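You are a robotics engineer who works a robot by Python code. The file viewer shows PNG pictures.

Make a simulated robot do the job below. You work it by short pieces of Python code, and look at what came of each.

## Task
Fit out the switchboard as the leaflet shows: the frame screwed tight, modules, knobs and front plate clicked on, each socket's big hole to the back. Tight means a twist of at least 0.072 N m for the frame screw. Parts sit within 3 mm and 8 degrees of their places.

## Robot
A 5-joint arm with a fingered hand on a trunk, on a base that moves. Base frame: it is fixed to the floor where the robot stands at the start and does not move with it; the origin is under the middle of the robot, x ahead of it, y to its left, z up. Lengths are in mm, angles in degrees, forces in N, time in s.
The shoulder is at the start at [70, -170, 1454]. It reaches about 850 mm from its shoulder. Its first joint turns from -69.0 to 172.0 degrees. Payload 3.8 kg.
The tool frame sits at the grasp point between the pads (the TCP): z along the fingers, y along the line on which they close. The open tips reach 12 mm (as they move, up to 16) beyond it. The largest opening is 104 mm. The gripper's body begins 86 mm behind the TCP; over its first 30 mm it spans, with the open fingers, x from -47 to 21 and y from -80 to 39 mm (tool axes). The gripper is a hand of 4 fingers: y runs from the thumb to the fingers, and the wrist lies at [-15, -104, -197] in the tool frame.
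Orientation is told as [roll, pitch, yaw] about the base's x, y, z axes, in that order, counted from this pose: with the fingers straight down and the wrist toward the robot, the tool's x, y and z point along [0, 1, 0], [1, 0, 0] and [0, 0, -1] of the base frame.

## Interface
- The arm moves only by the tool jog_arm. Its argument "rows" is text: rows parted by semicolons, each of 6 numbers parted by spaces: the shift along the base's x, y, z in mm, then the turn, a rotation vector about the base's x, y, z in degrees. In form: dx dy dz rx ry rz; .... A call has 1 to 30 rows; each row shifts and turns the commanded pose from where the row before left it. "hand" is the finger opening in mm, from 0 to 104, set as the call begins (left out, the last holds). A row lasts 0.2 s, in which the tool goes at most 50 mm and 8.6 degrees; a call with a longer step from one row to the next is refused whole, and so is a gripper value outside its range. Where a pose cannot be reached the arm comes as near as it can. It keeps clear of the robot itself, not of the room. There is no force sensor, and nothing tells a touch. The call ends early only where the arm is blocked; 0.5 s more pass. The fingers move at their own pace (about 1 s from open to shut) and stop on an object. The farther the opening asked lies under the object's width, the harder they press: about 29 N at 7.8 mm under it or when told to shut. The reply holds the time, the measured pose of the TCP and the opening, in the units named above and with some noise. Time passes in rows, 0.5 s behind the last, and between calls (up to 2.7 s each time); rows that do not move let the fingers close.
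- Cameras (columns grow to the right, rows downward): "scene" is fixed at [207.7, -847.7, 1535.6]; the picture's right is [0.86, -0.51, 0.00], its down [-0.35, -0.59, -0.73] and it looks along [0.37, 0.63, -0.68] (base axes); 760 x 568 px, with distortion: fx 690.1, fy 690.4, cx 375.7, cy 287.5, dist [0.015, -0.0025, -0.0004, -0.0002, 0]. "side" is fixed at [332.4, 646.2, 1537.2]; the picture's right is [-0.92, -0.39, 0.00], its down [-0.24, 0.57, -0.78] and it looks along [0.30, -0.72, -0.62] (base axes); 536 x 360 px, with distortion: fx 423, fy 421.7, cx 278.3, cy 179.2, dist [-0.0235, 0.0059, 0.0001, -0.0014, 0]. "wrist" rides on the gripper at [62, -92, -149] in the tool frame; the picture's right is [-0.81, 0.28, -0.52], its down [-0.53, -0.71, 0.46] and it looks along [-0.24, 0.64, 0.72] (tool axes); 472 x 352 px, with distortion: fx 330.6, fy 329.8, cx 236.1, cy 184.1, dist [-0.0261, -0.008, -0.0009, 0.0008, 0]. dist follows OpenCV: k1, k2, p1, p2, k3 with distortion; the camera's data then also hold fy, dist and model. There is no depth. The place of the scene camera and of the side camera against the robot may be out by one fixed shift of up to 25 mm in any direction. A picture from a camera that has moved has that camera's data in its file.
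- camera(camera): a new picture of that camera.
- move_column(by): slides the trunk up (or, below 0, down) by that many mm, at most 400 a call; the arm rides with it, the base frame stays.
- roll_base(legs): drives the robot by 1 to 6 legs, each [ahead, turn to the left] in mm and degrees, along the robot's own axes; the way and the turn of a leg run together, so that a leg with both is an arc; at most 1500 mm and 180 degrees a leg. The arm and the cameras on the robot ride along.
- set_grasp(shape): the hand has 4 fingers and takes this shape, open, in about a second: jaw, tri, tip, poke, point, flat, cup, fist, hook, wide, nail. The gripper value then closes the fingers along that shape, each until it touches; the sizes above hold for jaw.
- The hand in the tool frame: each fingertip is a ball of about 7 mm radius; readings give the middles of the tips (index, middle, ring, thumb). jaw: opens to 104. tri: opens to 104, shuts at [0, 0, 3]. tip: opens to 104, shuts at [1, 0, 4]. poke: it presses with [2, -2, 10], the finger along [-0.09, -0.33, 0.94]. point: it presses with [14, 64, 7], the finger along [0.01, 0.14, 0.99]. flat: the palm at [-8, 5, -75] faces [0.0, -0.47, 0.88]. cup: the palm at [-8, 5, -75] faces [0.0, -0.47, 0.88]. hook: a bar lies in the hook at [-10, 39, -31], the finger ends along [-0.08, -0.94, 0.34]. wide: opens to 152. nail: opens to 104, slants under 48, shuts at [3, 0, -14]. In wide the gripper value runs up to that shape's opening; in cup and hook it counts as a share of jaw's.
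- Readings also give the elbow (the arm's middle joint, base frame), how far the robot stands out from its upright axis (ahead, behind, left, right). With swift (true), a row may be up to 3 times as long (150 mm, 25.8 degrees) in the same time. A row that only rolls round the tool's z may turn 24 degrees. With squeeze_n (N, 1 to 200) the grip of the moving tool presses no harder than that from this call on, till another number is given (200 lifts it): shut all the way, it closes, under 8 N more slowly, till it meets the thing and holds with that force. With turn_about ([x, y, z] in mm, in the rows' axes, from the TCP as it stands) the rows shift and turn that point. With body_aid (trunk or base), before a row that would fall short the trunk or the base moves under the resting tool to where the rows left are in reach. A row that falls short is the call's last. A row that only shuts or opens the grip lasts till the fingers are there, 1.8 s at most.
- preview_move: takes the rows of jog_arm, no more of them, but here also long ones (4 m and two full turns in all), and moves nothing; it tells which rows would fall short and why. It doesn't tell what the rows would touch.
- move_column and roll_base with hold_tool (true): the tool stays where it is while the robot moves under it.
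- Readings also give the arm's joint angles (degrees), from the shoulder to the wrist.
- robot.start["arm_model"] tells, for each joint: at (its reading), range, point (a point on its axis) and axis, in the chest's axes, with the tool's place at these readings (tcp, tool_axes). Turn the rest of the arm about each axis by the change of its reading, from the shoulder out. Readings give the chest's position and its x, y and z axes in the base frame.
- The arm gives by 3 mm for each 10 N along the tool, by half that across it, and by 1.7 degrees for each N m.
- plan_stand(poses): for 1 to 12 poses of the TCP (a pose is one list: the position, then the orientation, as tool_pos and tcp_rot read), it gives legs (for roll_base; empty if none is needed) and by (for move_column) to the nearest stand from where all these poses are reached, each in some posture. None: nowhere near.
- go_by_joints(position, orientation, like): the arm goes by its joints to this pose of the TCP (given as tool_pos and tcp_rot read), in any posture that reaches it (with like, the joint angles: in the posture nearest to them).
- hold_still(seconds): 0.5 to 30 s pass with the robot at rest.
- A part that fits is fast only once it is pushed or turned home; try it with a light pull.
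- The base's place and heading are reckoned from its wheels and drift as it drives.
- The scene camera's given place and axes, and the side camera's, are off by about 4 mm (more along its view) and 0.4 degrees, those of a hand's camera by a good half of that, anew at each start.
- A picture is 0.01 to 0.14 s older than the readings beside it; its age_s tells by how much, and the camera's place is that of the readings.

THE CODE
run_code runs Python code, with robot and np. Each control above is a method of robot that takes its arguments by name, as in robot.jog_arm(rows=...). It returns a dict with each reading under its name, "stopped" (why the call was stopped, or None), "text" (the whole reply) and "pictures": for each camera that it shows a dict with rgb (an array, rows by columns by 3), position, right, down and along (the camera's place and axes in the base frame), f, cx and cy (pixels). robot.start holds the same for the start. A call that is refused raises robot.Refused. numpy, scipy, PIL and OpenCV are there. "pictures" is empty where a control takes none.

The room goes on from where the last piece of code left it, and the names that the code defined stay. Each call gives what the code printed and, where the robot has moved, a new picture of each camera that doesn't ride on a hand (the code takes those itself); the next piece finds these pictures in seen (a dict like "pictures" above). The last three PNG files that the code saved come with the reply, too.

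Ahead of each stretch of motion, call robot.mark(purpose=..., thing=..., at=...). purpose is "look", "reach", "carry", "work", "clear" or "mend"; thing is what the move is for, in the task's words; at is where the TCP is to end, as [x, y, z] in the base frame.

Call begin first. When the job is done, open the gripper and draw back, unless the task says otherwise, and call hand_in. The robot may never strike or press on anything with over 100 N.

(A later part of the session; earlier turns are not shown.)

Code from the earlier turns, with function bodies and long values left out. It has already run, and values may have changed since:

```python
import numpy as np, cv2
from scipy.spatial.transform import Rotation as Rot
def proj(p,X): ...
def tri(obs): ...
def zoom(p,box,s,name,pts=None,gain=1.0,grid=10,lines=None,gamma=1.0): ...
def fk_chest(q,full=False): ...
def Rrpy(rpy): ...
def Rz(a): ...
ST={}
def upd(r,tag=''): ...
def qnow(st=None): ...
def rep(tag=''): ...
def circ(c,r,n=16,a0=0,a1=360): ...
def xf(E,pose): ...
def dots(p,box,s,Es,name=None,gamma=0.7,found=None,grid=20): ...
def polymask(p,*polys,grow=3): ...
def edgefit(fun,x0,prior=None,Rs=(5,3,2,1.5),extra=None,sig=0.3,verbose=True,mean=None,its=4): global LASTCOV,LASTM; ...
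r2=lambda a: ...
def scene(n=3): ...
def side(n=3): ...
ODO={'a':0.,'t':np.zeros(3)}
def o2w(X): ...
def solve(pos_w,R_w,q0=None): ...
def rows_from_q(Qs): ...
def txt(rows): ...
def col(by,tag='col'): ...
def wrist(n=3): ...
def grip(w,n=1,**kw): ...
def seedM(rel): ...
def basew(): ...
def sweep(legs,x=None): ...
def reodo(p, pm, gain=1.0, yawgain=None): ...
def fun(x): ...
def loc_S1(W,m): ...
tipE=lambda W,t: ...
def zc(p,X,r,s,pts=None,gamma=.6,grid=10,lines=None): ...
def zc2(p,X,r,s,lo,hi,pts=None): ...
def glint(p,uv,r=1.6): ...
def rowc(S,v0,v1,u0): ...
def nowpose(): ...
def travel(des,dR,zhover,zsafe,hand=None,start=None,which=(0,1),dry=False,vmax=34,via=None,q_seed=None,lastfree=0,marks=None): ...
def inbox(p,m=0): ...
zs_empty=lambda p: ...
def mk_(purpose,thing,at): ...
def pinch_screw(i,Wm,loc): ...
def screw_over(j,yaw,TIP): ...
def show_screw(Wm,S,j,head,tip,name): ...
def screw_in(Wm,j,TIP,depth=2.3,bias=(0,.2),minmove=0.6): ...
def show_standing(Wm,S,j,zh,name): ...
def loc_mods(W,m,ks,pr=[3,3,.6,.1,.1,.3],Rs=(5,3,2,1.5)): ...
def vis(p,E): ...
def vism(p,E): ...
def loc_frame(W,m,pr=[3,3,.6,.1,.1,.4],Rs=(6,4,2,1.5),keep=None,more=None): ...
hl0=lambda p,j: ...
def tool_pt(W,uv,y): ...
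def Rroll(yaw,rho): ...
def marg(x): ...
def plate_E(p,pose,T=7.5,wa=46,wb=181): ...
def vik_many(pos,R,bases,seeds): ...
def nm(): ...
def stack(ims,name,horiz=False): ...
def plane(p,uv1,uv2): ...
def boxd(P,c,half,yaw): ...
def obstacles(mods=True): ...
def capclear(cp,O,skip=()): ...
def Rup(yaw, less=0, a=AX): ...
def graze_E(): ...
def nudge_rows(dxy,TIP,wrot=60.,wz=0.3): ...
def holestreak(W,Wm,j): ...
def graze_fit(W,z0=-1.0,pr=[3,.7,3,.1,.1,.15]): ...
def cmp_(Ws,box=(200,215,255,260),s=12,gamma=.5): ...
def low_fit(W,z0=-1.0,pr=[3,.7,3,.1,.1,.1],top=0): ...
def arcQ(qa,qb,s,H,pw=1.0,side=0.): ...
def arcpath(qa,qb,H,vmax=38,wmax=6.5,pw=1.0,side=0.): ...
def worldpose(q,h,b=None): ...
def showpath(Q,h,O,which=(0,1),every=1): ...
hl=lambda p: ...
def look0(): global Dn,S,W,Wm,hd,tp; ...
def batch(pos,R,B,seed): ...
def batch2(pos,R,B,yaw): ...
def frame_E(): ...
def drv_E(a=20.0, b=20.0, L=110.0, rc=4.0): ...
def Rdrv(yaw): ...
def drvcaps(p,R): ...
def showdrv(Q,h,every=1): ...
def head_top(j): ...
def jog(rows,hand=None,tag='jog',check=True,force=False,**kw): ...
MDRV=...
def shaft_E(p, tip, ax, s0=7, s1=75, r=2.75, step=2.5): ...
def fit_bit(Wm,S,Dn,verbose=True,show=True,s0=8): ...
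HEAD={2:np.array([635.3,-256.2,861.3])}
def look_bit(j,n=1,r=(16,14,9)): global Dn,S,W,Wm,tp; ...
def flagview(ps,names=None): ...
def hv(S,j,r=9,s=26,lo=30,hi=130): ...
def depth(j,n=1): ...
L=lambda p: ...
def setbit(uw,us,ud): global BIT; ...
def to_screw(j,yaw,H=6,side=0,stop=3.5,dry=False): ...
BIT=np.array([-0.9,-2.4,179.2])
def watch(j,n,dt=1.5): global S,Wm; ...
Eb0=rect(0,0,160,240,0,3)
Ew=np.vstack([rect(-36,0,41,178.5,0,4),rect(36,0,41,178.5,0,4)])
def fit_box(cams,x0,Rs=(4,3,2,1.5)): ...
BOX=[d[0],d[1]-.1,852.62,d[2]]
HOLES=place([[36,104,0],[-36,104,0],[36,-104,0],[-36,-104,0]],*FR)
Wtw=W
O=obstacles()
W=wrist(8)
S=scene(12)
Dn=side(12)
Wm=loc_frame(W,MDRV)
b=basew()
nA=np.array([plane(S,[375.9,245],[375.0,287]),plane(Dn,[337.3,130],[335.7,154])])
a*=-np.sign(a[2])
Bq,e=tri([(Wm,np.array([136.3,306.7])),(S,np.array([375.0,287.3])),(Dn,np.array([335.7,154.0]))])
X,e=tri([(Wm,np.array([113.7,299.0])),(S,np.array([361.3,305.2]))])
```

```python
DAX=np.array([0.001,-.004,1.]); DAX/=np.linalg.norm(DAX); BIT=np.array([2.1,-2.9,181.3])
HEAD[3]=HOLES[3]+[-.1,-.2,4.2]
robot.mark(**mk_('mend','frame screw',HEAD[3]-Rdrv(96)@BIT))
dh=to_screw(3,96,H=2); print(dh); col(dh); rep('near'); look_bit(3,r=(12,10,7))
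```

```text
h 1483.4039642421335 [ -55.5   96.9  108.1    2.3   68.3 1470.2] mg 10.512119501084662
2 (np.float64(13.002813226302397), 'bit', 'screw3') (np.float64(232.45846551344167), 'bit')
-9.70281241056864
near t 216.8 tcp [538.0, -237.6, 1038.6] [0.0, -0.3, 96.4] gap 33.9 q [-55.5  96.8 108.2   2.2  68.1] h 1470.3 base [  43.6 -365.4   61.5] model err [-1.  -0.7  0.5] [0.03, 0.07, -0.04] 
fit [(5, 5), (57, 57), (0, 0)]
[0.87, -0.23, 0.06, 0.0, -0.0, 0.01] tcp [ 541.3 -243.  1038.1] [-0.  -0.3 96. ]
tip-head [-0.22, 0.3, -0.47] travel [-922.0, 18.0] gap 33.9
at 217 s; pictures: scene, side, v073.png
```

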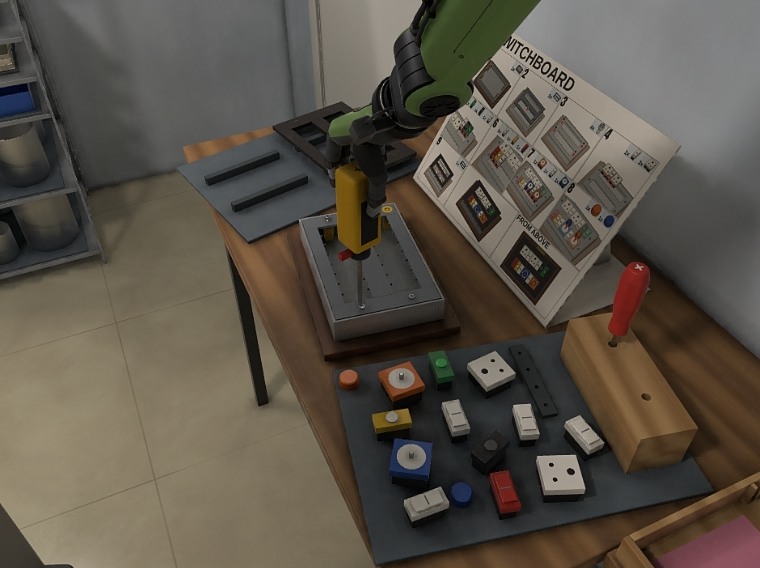

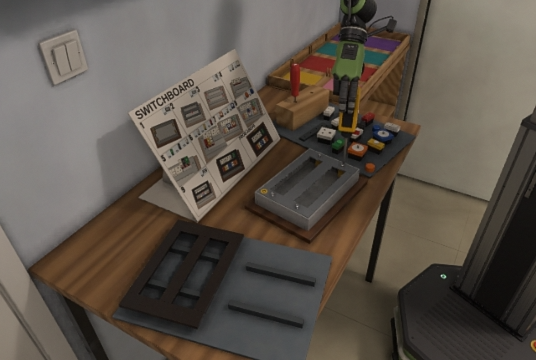

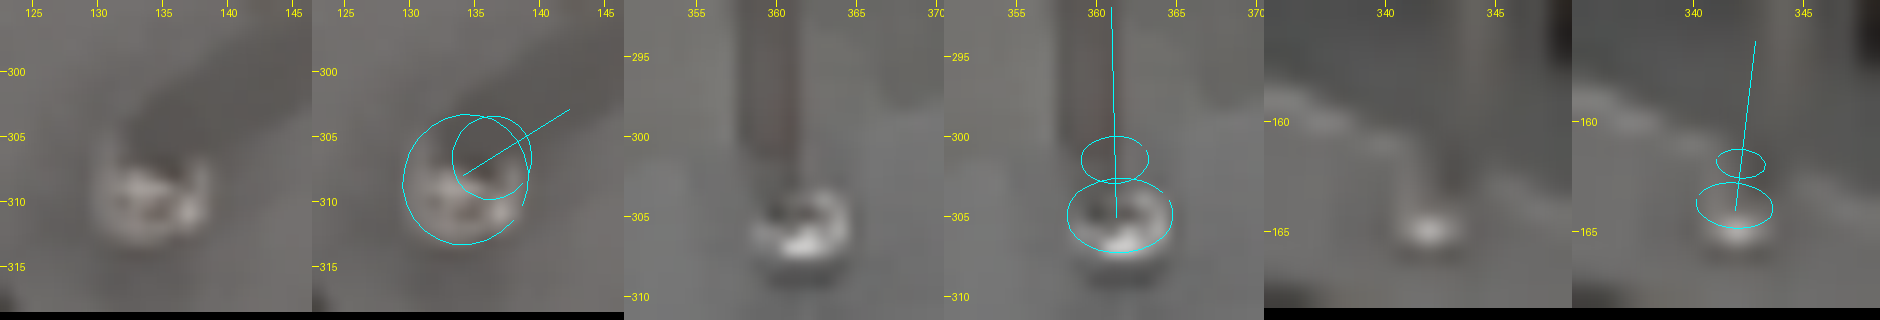

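```python
jog(np.array([[0.2,0,2.0,0,0,0.],[1.6,0,1.0,0,0,0.]])); rep('near'); look_bit(3,r=(12,10,7))
```

```text
near t 217.7 tcp [539.9, -238.3, 1040.1] [0.0, -0.3, 96.4] gap 33.3 q [-55.4  97.  108.    2.4  68.3] h 1470.3 base [  43.7 -365.7   61.5] model err [-0.7 -2.1  1.1] [-0.0, 0.09, -0.04] 
fit [(7, 7), (57, 57), (0, 0)]
[0.08, -0.42, -0.06, -0.01, -0.01, 0.01] tcp [ 542.3 -242.7 1039.9] [ 0.  -0.3 96. ]
tip-head [0.61, 0.58, 1.26] travel [-922.0, 18.0] gap 33.3
at 218 s; pictures: scene, side, v074.png
```

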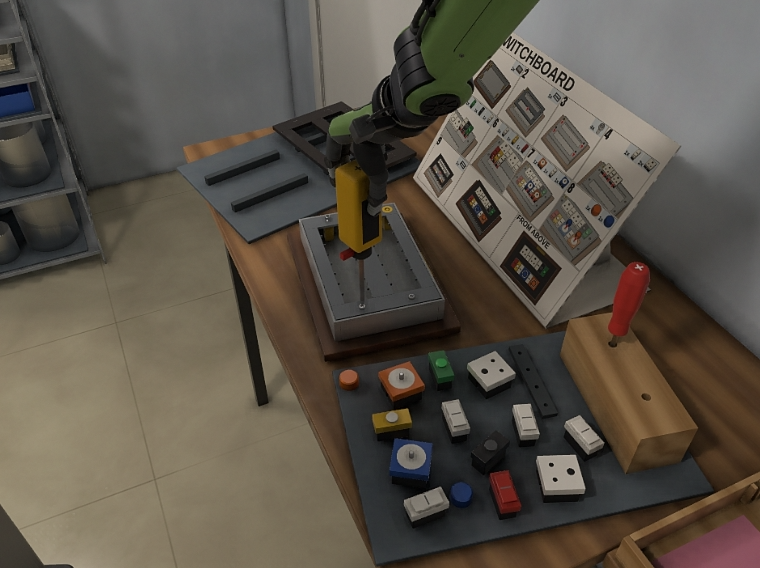

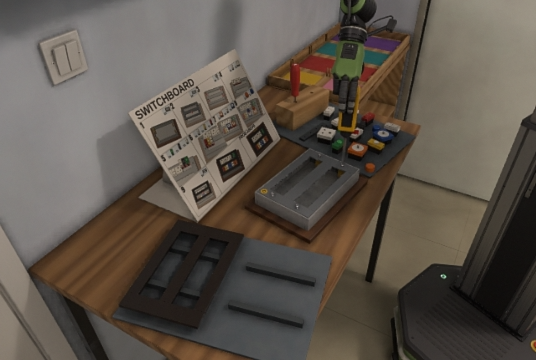

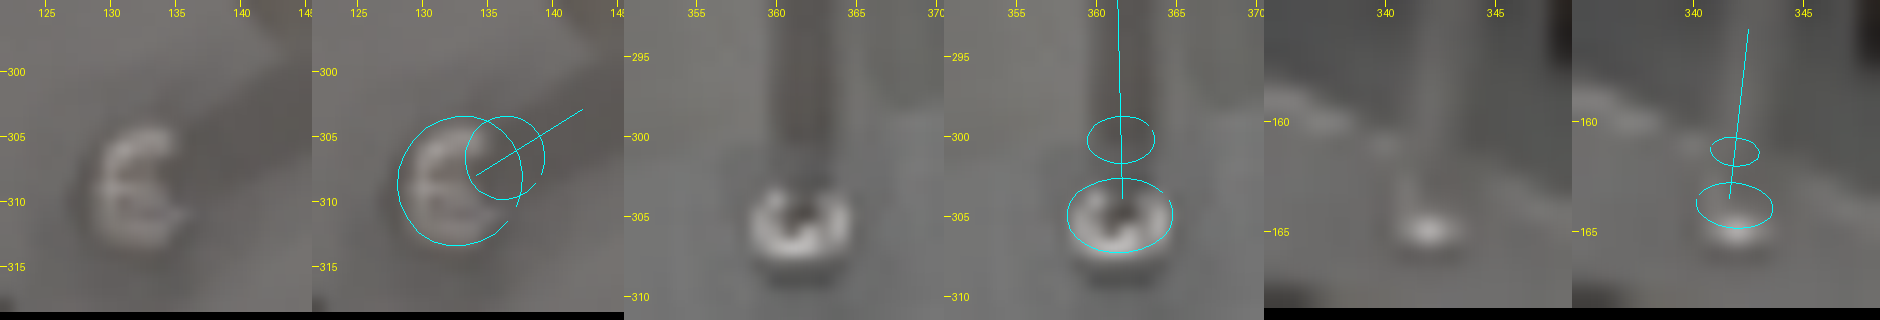

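```python
robot.mark(**mk_('work','frame screw',Wm['tp']-[0,0,4]))
REC=[]
def note_(tag,j):
    Wm,e=depth(j); REC.append((tag,Wm)); f=np.array(ST['fingertips']); print(tag,ST['clock'],'tip-head',r2(e),'z',ST['tool_pos'][2],'rot',ST['tcp_rot'],'gap',ST['finger_gap'],'thumb',f[3],'idx/mid y',f[0,1],f[1,1],'trunk',ST['trunk travel left (down, up)'][1]); return e
def boardpose():
    S1=scene(1); c=proj(S1,o2w(ST['tool_pos'])+np.array([[0,0,80],[0,0,-190.]])); m=polymask(S1,[c[0]+[-40,-40],c[0]+[60,-40],(c[0]+c[1])/2+[30,30],c[1]+[8,3],c[1]+[-8,3],(c[0]+c[1])/2+[-30,30]])
    x0=[BOX[0],BOX[1],BOX[2],BOX[3],0,0]
    d=edgefit(lambda d:[(S1,xf(Eb0,d),1,m),(S1,xf(Ew,d+[0,.2,.48,0,0,0]),-1,m)],np.array(x0,float),[5,5,.3,3,1,1],Rs=(4,2,1.5),verbose=False); print('  board',r2(d-x0)); return d-x0,S1
def release(j):
    col(3.0); note_('unload',j)
    f=np.array(ST['fingertips'])
    if abs(f[3,0])>4: grip(0,n=2,squeeze_n=10); note_('eased',j)
    col(3.5); note_('out',j); return boardpose()
note_('start',3); boardpose()
col(-6.5); note_('press',3)
upd(robot.hold_still(seconds=0.5)); note_('stall',3)
d,S1=release(3)
stack([zoom(w,(115,235,215,325),4,None,gamma=.6,grid=20) for _,w in REC[-5:]],nm(),True)
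```

```text
start 217.7 tip-head [0.62, 0.69, 0.86] z 1040.1 rot [0.0, -0.3, 96.4] gap 33.3 thumb [ -1.2 -28.1   2.8] idx/mid y 21.9 22.5 trunk 18.0
  board [-0.44, -0.73, -0.05, -0.0, 0.02, -0.01]
press 218.5 tip-head [0.46, 1.86, -4.93] z 1033.6 rot [0.0, -0.2, 96.5] gap 32.9 thumb [ -0.8 -28.7   3.1] idx/mid y 21.9 22.5 trunk 24.0
stall 219.1 tip-head [0.55, 1.47, -4.85] z 1033.5 rot [0.0, -0.2, 96.5] gap 32.9 thumb [ -0.8 -28.7   3.1] idx/mid y 21.9 22.5 trunk 24.0
unload 219.7 tip-head [1.4, 0.09, -4.07] z 1034.8 rot [0.0, -0.2, 96.5] gap 32.5 thumb [  0.  -29.5   2.6] idx/mid y 21.9 22.5 trunk 21.0
out 220.4 tip-head [0.16, 1.76, 1.5] z 1040.7 rot [-0.1, -0.3, 96.4] gap 32.5 thumb [  0.  -29.5   2.6] idx/mid y 21.9 22.5 trunk 18.0
  board [-0.44, -0.74, -0.06, 0.0, 0.02, 0.01]
at 220 s; pictures: scene, side, v075.png
```

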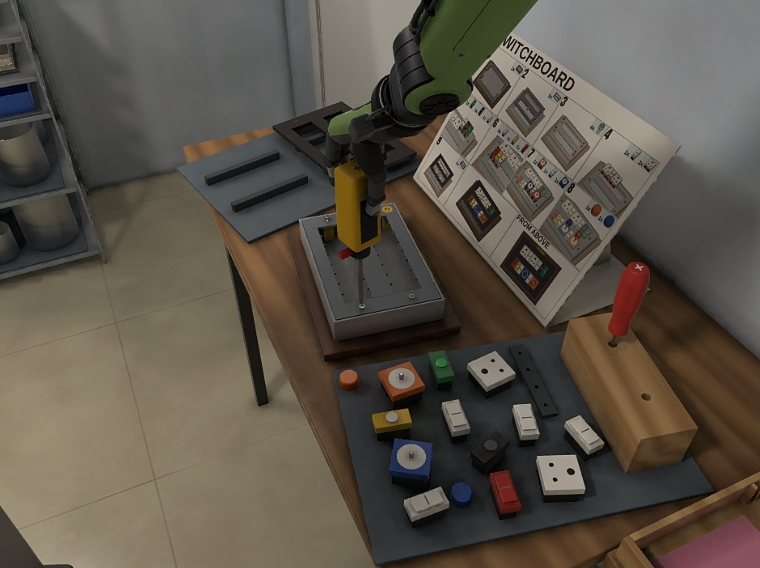

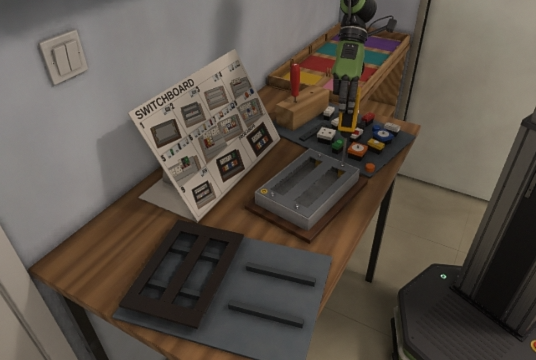

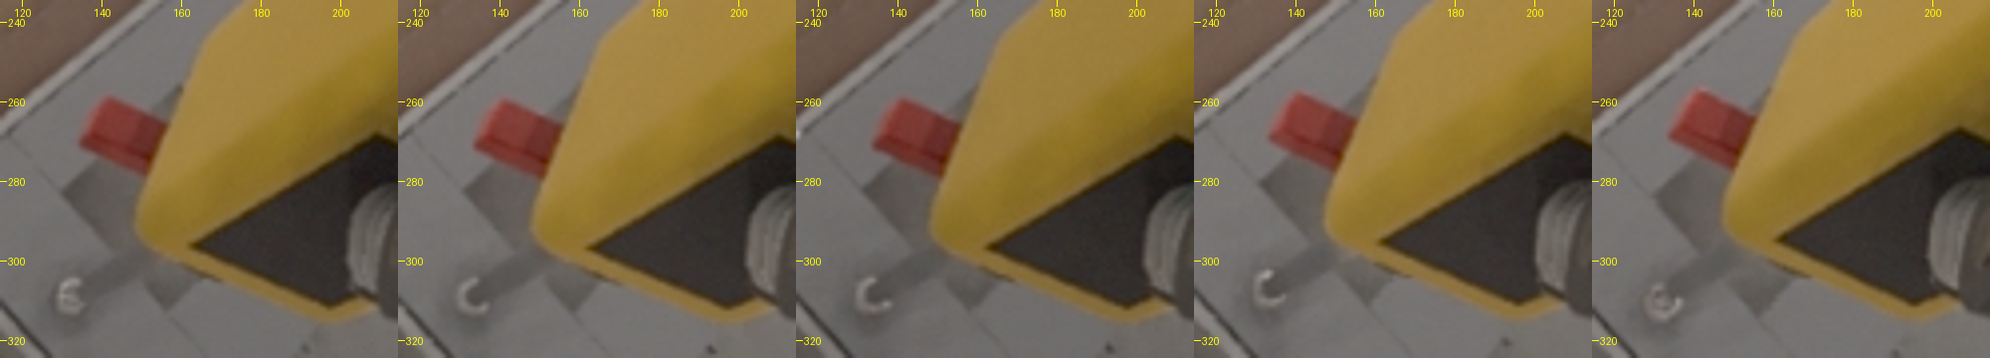

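```python
BIT=np.array([2.1,-2.9,179.3])
col(-9.0); note_('press',3)
upd(robot.hold_still(seconds=0.6)); note_('stall',3)
d,S1=release(3)
stack([zoom(w,(115,235,215,325),4,None,gamma=.6,grid=20) for _,w in REC[-5:]],nm(),True)
```

```text
press 221.3 tip-head [-2.78, 3.24, -3.32] z 1034.1 rot [0.0, -0.3, 97.0] gap 32.4 thumb [ -8.2 -29.7   2. ] idx/mid y 20.3 24.5 trunk 27.0
stall 222.1 tip-head [-2.58, 2.38, -2.65] z 1033.7 rot [0.1, -0.3, 97.9] gap 31.0 thumb [ -9.5 -28.7   1.6] idx/mid y 19.4 23.8 trunk 27.0
unload 222.8 tip-head [-0.94, 0.84, -1.92] z 1032.6 rot [0.2, -0.5, 97.9] gap 31.0 thumb [ -8.3 -29.4   3.4] idx/mid y 18.9 25.3 trunk 24.0
grip 0 gap 32.3 tips [[8.0, 20.0, 4.2], [-7.9, 25.3, 4.5], [-25.6, -4.0, -65.4], [-8.3, -29.4, 3.4]] t 223.6
eased 223.6 tip-head [-0.27, 0.99, -1.86] z 1032.9 rot [0.1, -0.5, 97.6] gap 32.3 thumb [ -8.3 -29.4   3.4] idx/mid y 20.0 25.3 trunk 24.0
out 224.1 tip-head [0.52, 0.53, -0.61] z 1035.1 rot [0.0, -0.3, 97.4] gap 32.7 thumb [ -7.7 -29.3   3.1] idx/mid y 21.4 25.9 trunk 20.0
  board [-0.49, -0.61, -0.08, -0.08, 0.02, -0.02]
at 224 s; pictures: scene, side, v076.png
```

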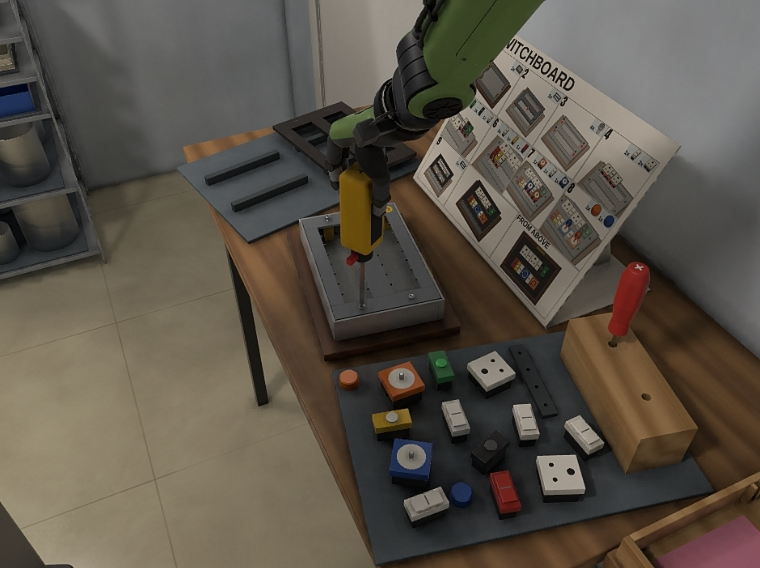

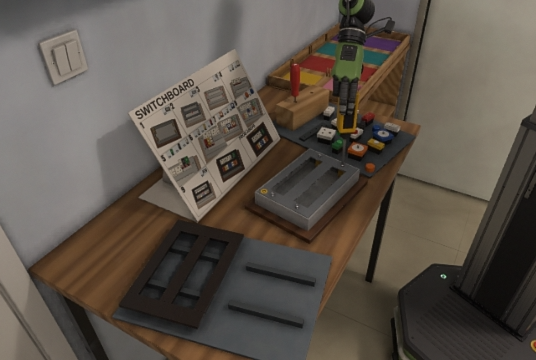

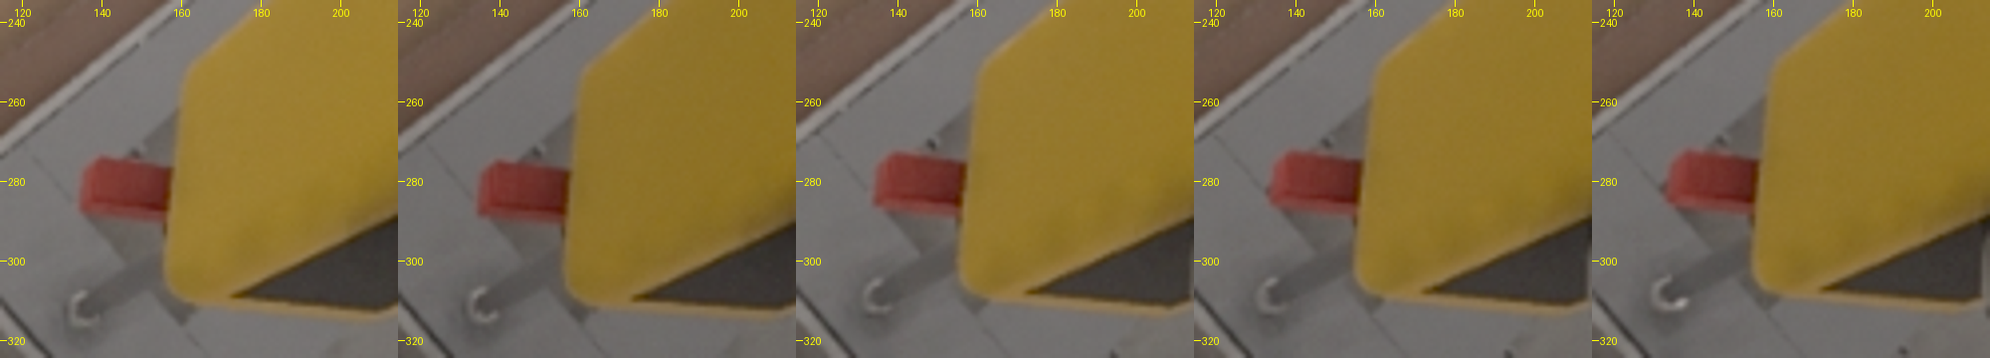

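```python
def untwist(ang,j,dry=False):
    W_=REC[-1][1]; off=Rz(-ODO['a'])@(np.r_[HEAD[j][:2]-W_['tp'][:2],0]); n=int(np.ceil(abs(ang)/4)); rows=[]; p=-off
    for i in range(n):
        p2=Rz(ang/n)@p; rows.append(np.r_[p2-p,0,0,ang/n]); p=p2
    rows=np.array(rows); r=robot.preview_move(rows=txt(rows)); print(r['text'][:400]); return rows
rows=untwist(16,3)
xa,_=solve(REC[-1][1]['tp'],REC[-1][1]['tR']); xb,e=solve(REC[-1][1]['tp'],Rz(16)@REC[-1][1]['tR']); print(xa,xb)
```

```text
would fall short: row 2, 4 (row 2: the arm can't take that pose from this posture; short by 1.0 mm and 4.0 degrees; no clear posture reaches the last pose from here; it does with the tool turned by [14.0, -6.0, 0.0] degrees about the base axes; with body_aid the robot looks for a place from which the rows are in reach)
fingertips at the last pose, as now bent (base frame): [[523.0, -220.0, 1033.0]
[ -55.6   97.2  107.8    3.3   67.7 1467. ] [ -57.5  103.3  102.8   16.6   59.6 1458.4]
at 224 s; pictures: scene, side
```

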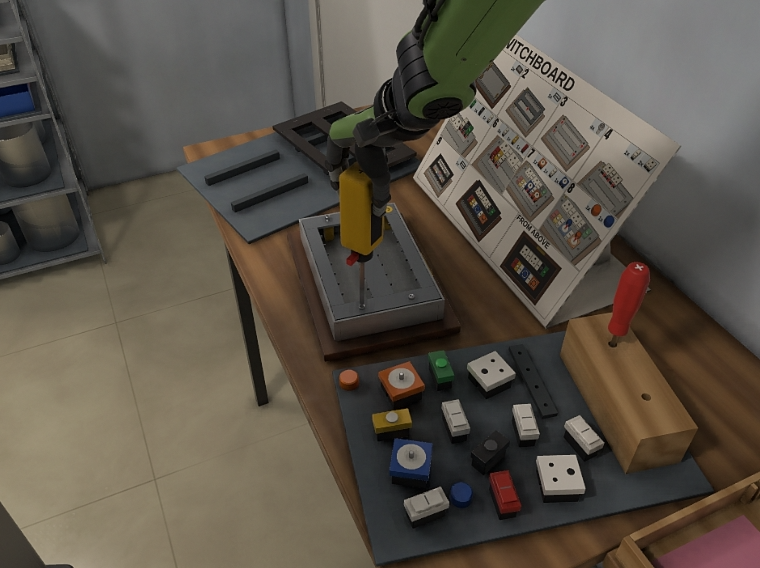

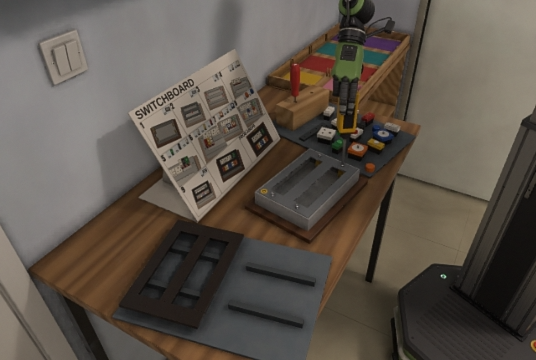

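```python
def twistpath(ang,TIP,n,dz=0.,q0=None):
    q=qnow() if q0 is None else np.array(q0,float); p0,R0=fk_chest(q); t0=p0+R0@TIP; Q=[q.copy()]; info=[]
    for i in range(1,n+1):
        Rt=Rz(ang*i/n)@R0; tt=t0+[0,0,dz*i/n]
        for it in range(30):
            p,R,pts,axs=fk_chest(q,True); t=p+R@TIP
            Jv=np.array([np.cross(axs[k],t-pts[k]) for k in range(5)]).T*np.pi/180; Jw=np.array(axs).T
            er=np.degrees(Rot.from_matrix(Rt@R.T).as_rotvec()); w=np.array([1,1,5.])
            dq=np.linalg.lstsq(np.vstack([20*Jv,w[:,None]*Jw,.02*np.eye(5)]),np.r_[20*(tt-t),w*er,np.zeros(5)],rcond=None)[0]; q=q+dq*min(1,4/np.abs(dq).max())
        Q.append(q.copy()); info.append((r2(er),r2(np.linalg.norm(tt-t))))
    print(info[-1],np.round(Q[-1],1)); return np.array(Q)
Q=twistpath(17,BIT,5); rows=rows_from_q(Q); print(r2(rows)); print(robot.preview_move(rows=txt(rows))['text'][:300])
for j,yaw in ((1,76),(1,82),(0,68),(0,76)):
    R=Rdrv(yaw); x,e=solve(HOLES[j]+[0,0,2]-R@BIT,R,seedM(yaw-61)); print(j,yaw,np.round(x)); twistpath(18,BIT,5,q0=x[:5])
```

```text
([0.76, 3.28, 0.03], 0.0) [-57.3  99.  104.5  14.2  53.3]
[[-1.02, -1.49, 0.02, 0.5, -0.3, 3.4], [-1.34, -1.54, -0.0, 0.49, -0.44, 3.39], [-1.59, -1.53, -0.03, 0.46, -0.54, 3.39], [-1.76, -1.48, -0.06, 0.42, -0.63, 3.39], [-1.88, -1.4, -0.09, 0.36, -0.69, 3.39]]
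every row is in reach
fingertips at the last pose, as now bent (base frame): [[516.0, -228.0, 1033.0], [529.0, -217.0, 1033.0], [554.0, -241.0, 1104.0], [550.0, -267.0, 1033.0]]
1 76 [ -43.  139.  104.   -0.  128. 1278.]
([14.8, -0.56, 0.45], 0.01) [-46.  155.  106.   -1.  120.9]
1 82 [ -40.  139.  102.    7.  123. 1257.]
([0.71, 11.49, 0.15], 0.01) [-33.2 122.8 110.7   5.4  92.6]
0 68 [ -49.  135.   93.    3.  130. 1302.]
([11.61, -0.98, 0.28], 0.01) [-50.6 144.2  94.7   3.7 117.8]
0 76 [ -45.  134.   91.   12.  123. 1273.]
([9.84, 4.44, 0.25], 0.01) [-43.  136.   98.8   7.  104.3]
at 224 s; pictures: scene, side
```

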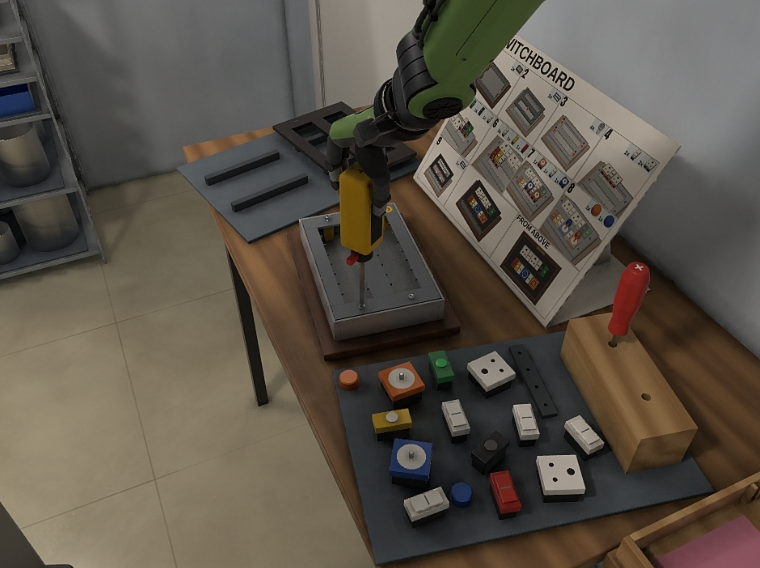

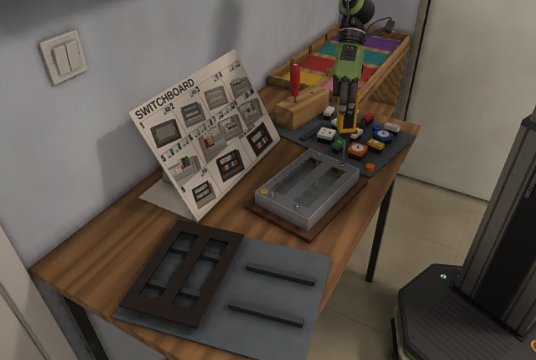

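```python
robot.mark(**mk_('clear','frame screw',REC[-1][1]['tp']+[0,0,15]))
Q=twistpath(17,BIT,5); jog(rows_from_q(Q)); note_('untwist',3); boardpose()
stack([zoom(w,(115,235,215,325),5,None,gamma=.6,grid=20) for _,w in REC[-2:]],nm(),True)
```

```text
([0.76, 3.28, 0.03], 0.0) [-57.3  99.  104.5  14.2  53.3]
untwist 225.6 tip-head [-0.2, 2.04, 0.64] z 1037.0 rot [-2.8, -1.8, 113.4] gap 34.8 thumb [  0.8 -29.2   3.4] idx/mid y 22.3 23.7 trunk 20.0
  board [-0.53, -0.61, -0.09, -0.06, 0.03, -0.01]
at 226 s; pictures: scene, side, v077.png
```

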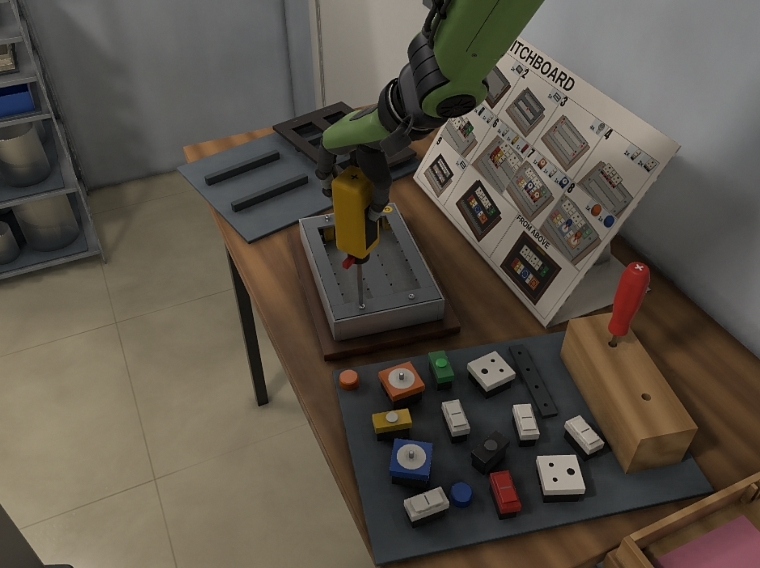

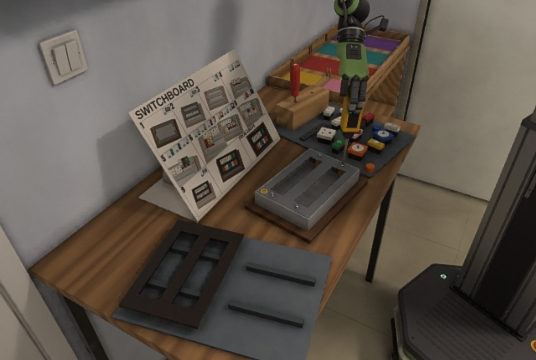

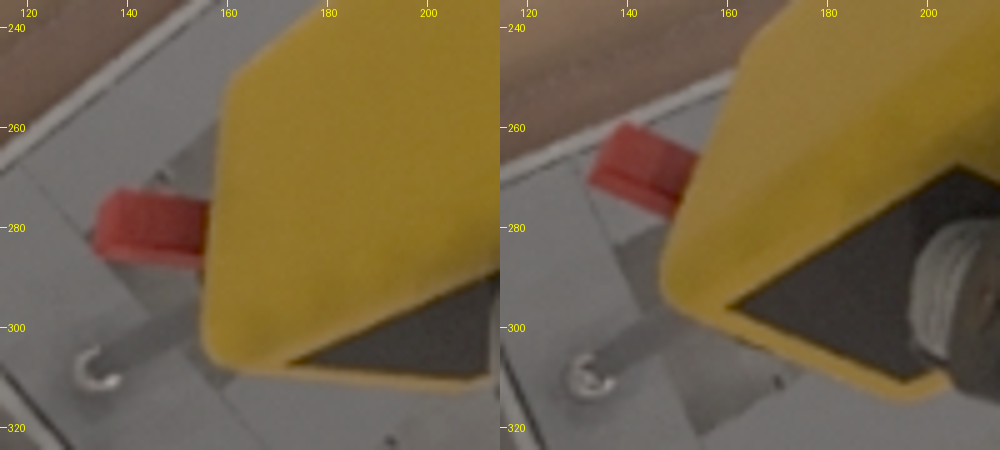

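```python
b0=basew(); hd_=np.array([np.cos(np.radians(b0[2])),np.sin(np.radians(b0[2]))])
for fw in (110,150,180):
    b=np.r_[b0[:2]+fw*hd_,b0[2]]
    for j,yaw in ((1,84),(1,96),(0,84),(0,96)):
        R=Rdrv(yaw); X,m=batch(HOLES[j]+[0,0,8.3]-R@BIT,R,b[None],seedM(yaw-61)); print(fw,j,yaw,np.round(X[0]),'mg %.0f'%m[0],end=' '); twistpath(18,BIT,3,q0=X[0,:5])
```

```text
110 1 84 [ -48.  118.  117.  -12.  100. 1382.] mg 18 ([-0.39, 3.03, 0.02], 0.0) [-46.2 113.1 113.1   2.8  80.9]
110 1 96 [ -47.  118.  113.   -0.   91. 1376.] mg 19 ([0.27, 3.78, 0.03], 0.0) [-46.6 115.5 110.2  11.8  72.7]
110 0 84 [ -49.  114.  103.    2.   96. 1392.] mg 17 ([1.58, 4.43, 0.04], 0.01) [-47.5 110.1 101.7  11.8  76.2]
110 0 96 [ -48.  115.   99.   14.   87. 1381.] mg 18 ([2.18, 3.96, 0.04], 0.0) [-48.5 114.6  97.9  21.9  70.2]
150 1 84 [ -50.  109.  121.  -16.   91. 1413.] mg 16 ([-0.2, 0.75, 0.0], 0.0) [-50.3 109.8 114.6   0.5  77.1]
150 1 96 [ -50.  110.  116.   -5.   82. 1413.] mg 16 ([-0.07, 2.52, 0.02], 0.0) [-50.9 110.5 111.8   9.3  67.1]
150 0 84 [ -51.  106.  106.   -2.   88. 1428.] mg 15 ([0.89, 3.38, 0.03], 0.0) [-50.8 104.5 102.7  10.7  70.6]
150 0 96 [ -51.  108.  102.    9.   80. 1421.] mg 15 ([1.69, 3.61, 0.03], 0.0) [-52.1 108.6  99.8  19.1  63.7]
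180 1 84 [ -52.  102.  122.  -18.   84. 1435.] mg 14 ([0.08, -0.19, -0.0], 0.0) [-53.2 106.2 116.   -1.7  73. ]
180 1 96 [ -53.  104.  118.   -7.   76. 1437.] mg 13 ([-0.21, 1.84, 0.01], 0.0) [-54.  106.6 112.8   7.6  62.6]
180 0 84 [ -53.  100.  108.   -4.   82. 1452.] mg 13 ([0.58, 2.89, 0.02], 0.0) [-53.1 100.1 103.3   9.9  66. ]
180 0 96 [ -53.  103.  103.    7.   75. 1447.] mg 13 ([1.42, 3.49, 0.03], 0.0) [-54.6 104.2 100.9  17.6  58.8]
at 226 s; pictures: none, as the robot has not moved
```

```python
robot.mark(**mk_('reach','frame screw',HOLES[1]+[0,0,8.3]-Rdrv(82)@BIT))
col(18); grip(0,n=1,squeeze_n=18)
sweep([[150,0]]); upd(robot.roll_base(legs=[[150,0]]),'base'); rep('fwd')
W=wrist(8); S=scene(12); Dn=side(12); Wm=loc_frame(W,MDRV,pr=[6,6,1,.1,.1,.5],Rs=(8,6,4,2,1.5)); reodo(W,Wm,yawgain=.7)
tp=tipE(Wm,[BIT])[0]; a=-(Wm['tR']@DAX); L=lambda p:[proj(p,circ(tp+7*a,2.9,24)[:,:3]),proj(p,np.array([tp,tp+65*a]))]
stack([dots(Wm,(0,100,300,352),2.4,Wm['E']),zc(Wm,tp,14,16,None,lines=L(Wm),gamma=.6,grid=5),zc(S,tp+[0,0,25],24,10,None,lines=L(S),gamma=.6,grid=10),zc(Dn,tp+[0,0,25],15,14,None,lines=L(Dn),gamma=.6,grid=5)],nm(),True)
ims=[]
for j in (1,0):
    for p,r_,s_ in ((Wm,9,22),(S,7,28)):
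        ims.append(zc(p,head_top(j),r_,s_,None,lines=[proj(p,circ(HOLES[j]+[0,0,8.1],4.6,24)[:,:3])],gamma=.6,grid=5))
stack(ims,nm(),True)
```

```text
grip 0 gap 32.7 tips [[7.7, 21.9, 4.1], [-8.7, 23.7, 3.8], [-25.6, -4.0, -65.4], [0.1, -28.8, 3.4]] t 227.2
legs [[150.0, 0.0]] end [ 116.3 -237.2   61.1] tools 274.4 fore leaflet 269.1 thumb table legs 454.74
fwd t 229.1 tcp [605.7, -110.3, 1055.6] [-3.0, -1.5, 113.3] gap 32.7 q [-57.1  98.9 105.2  12.7  54.3] h 1487.2 base [ 115.2 -234.    61.5] model err [ 1.9  0.8 -0.1] [-0.05, 0.08, 0.06] 
fit [(75, 60), (57, 57), (0, 0)]
[-0.12, 0.4, -0.51, -0.0, 0.0, 0.09] tcp [ 608.4 -115.1 1055.1] [ -3.   -1.5 113. ]
at 229 s; pictures: scene, side, v078.png, v079.png
```

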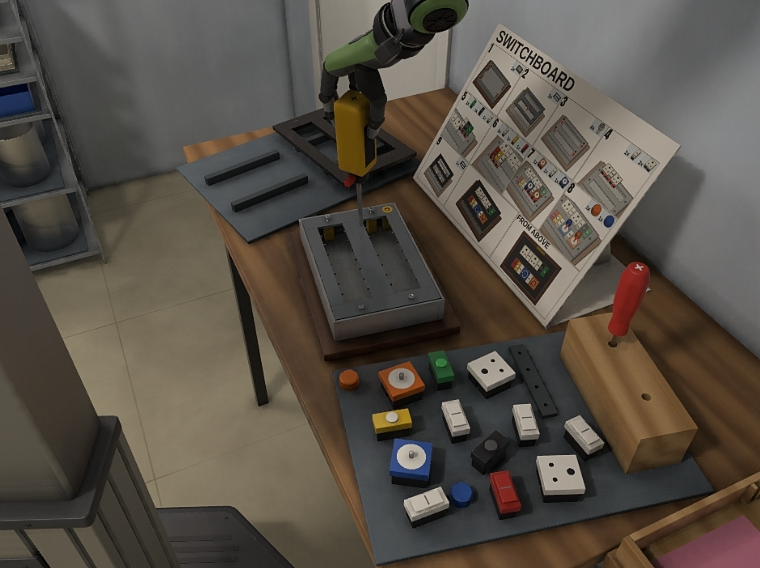

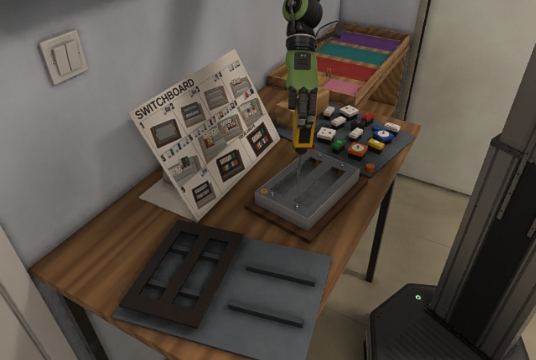

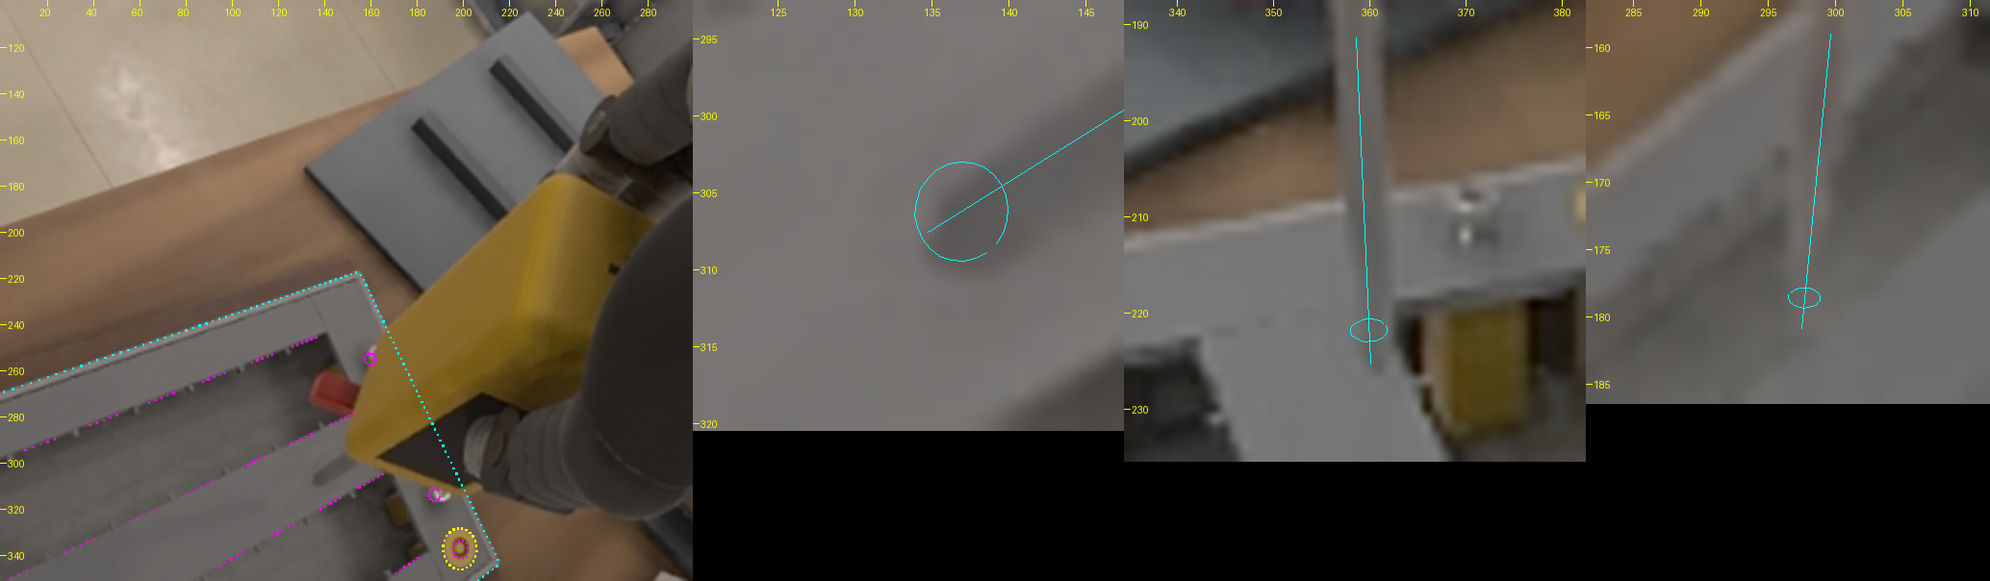

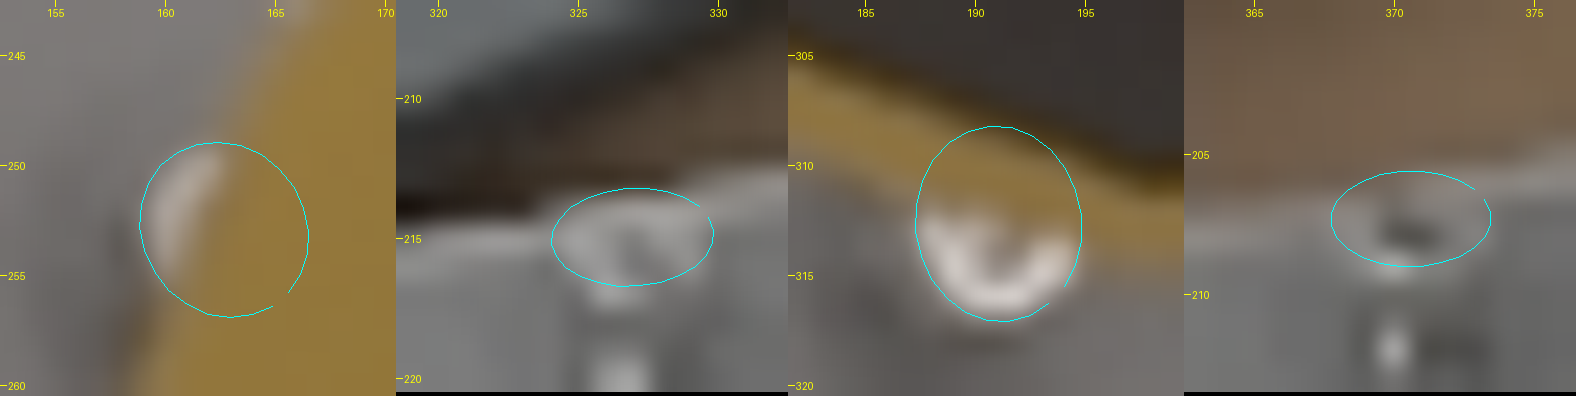

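```python
BIT=np.array([1.5,-3.6,179.8]); HEAD[1]=HOLES[1]+[0,-.3,8.1]; HEAD[0]=HOLES[0]+[0,-.3,8.1]
dh=to_screw(1,82,H=2,stop=5); rep('over')
W=wrist(4); Wm=loc_frame(W,MDRV); e=tipE(Wm,[BIT])[0]-HEAD[1]; print(e,dh)
col(4.5-e[2]); rep('near'); look_bit(1,r=(12,10,7))
```

```text
h 1485.3648059687926 [ -50.3  108.9  121.5  -18.4   92.4 1413.6] mg 15.698416380533025
6 (np.float64(22.33500215648089), 'bit', 'box') (np.float64(193.3145696232917), 'bit')
over t 230.8 tcp [590.9, -38.3, 1113.1] [-0.2, 0.0, 82.5] gap 32.6 q [-50.5 108.8 121.7 -18.8  92.2] h 1487.7 base [ 115.7 -233.4   61.4] model err [ 1.1 -0.6 -0.5] [-0.04, 0.04, 0.2] 
fit [(15, 3), (62, 62), (0, 0)]
[-0.48, 0.0, -0.14, 0.0, -0.0, -0.04] tcp [ 593.7  -42.8 1113.4] [-0.1  0.  82.1]
[ 0.5 -2.1 72.4] -66.77528612238757
near t 232.1 tcp [589.0, -37.8, 1046.9] [-0.2, 0.0, 82.6] gap 32.5 q [-50.5 108.8 121.8 -18.7  92.1] h 1420.2 base [ 115.5 -234.5   61.4] model err [0.6 1.  0.7] [-0.05, -0.06, 0.1] 
fit [(14, 0), (41, 41), (0, 0)]
[0.23, 0.35, -0.1, 0.0, 0.0, -0.04] tcp [ 593.   -42.9 1046.6] [-0.2  0.  82.2]
tip-head [0.15, -2.23, 5.62] travel [-871.0, 69.0] gap 32.5
at 232 s; pictures: scene, side, v080.png
```

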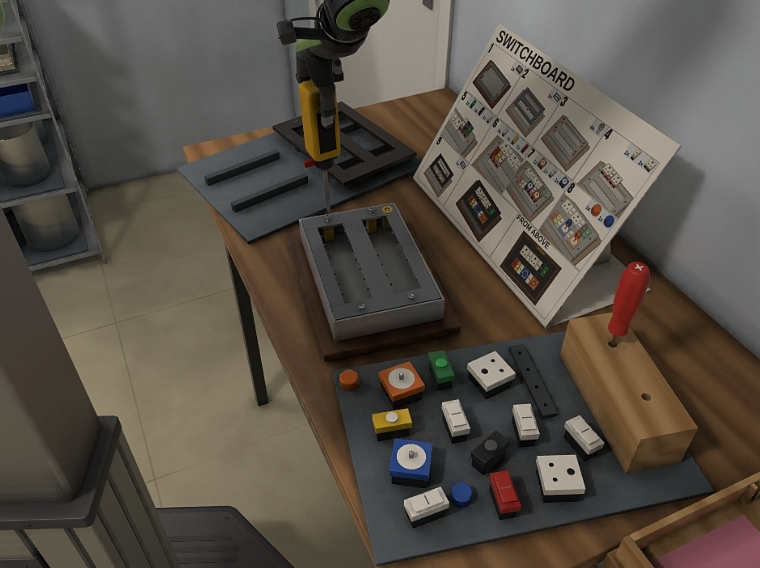

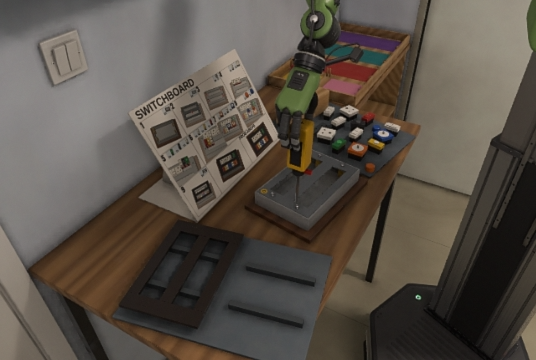

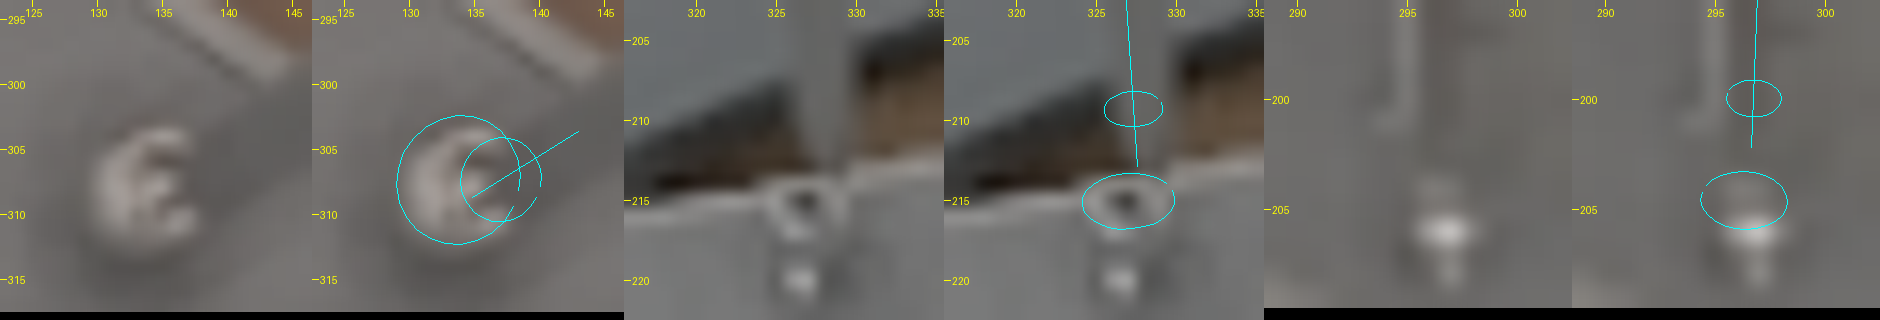

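```python
BIT=np.array([0.1,-2.9,179.8])
rows,dq,dt=nudge_rows([-1.6,1.3],BIT,wz=2,wrot=200); print(r2(rows),r2(dq)); jog(rows); look_bit(1,r=(12,10,7))
```

```text
[[-0.91, 0.42, 0.55, 0.28, 0.22, 0.02]] [0.19, -0.35, 0.06, 0.21, -0.16]
fit [(14, 5), (39, 38), (0, 0)]
[-0.07, -0.22, -0.32, 0.0, 0.0, 0.08] tcp [ 592.5  -42.8 1046.2] [ 0.3 -0.2 82.2]
tip-head [-0.37, -0.59, 5.15] travel [-871.0, 69.0] gap 32.8
at 233 s; pictures: scene, side, v081.png
```

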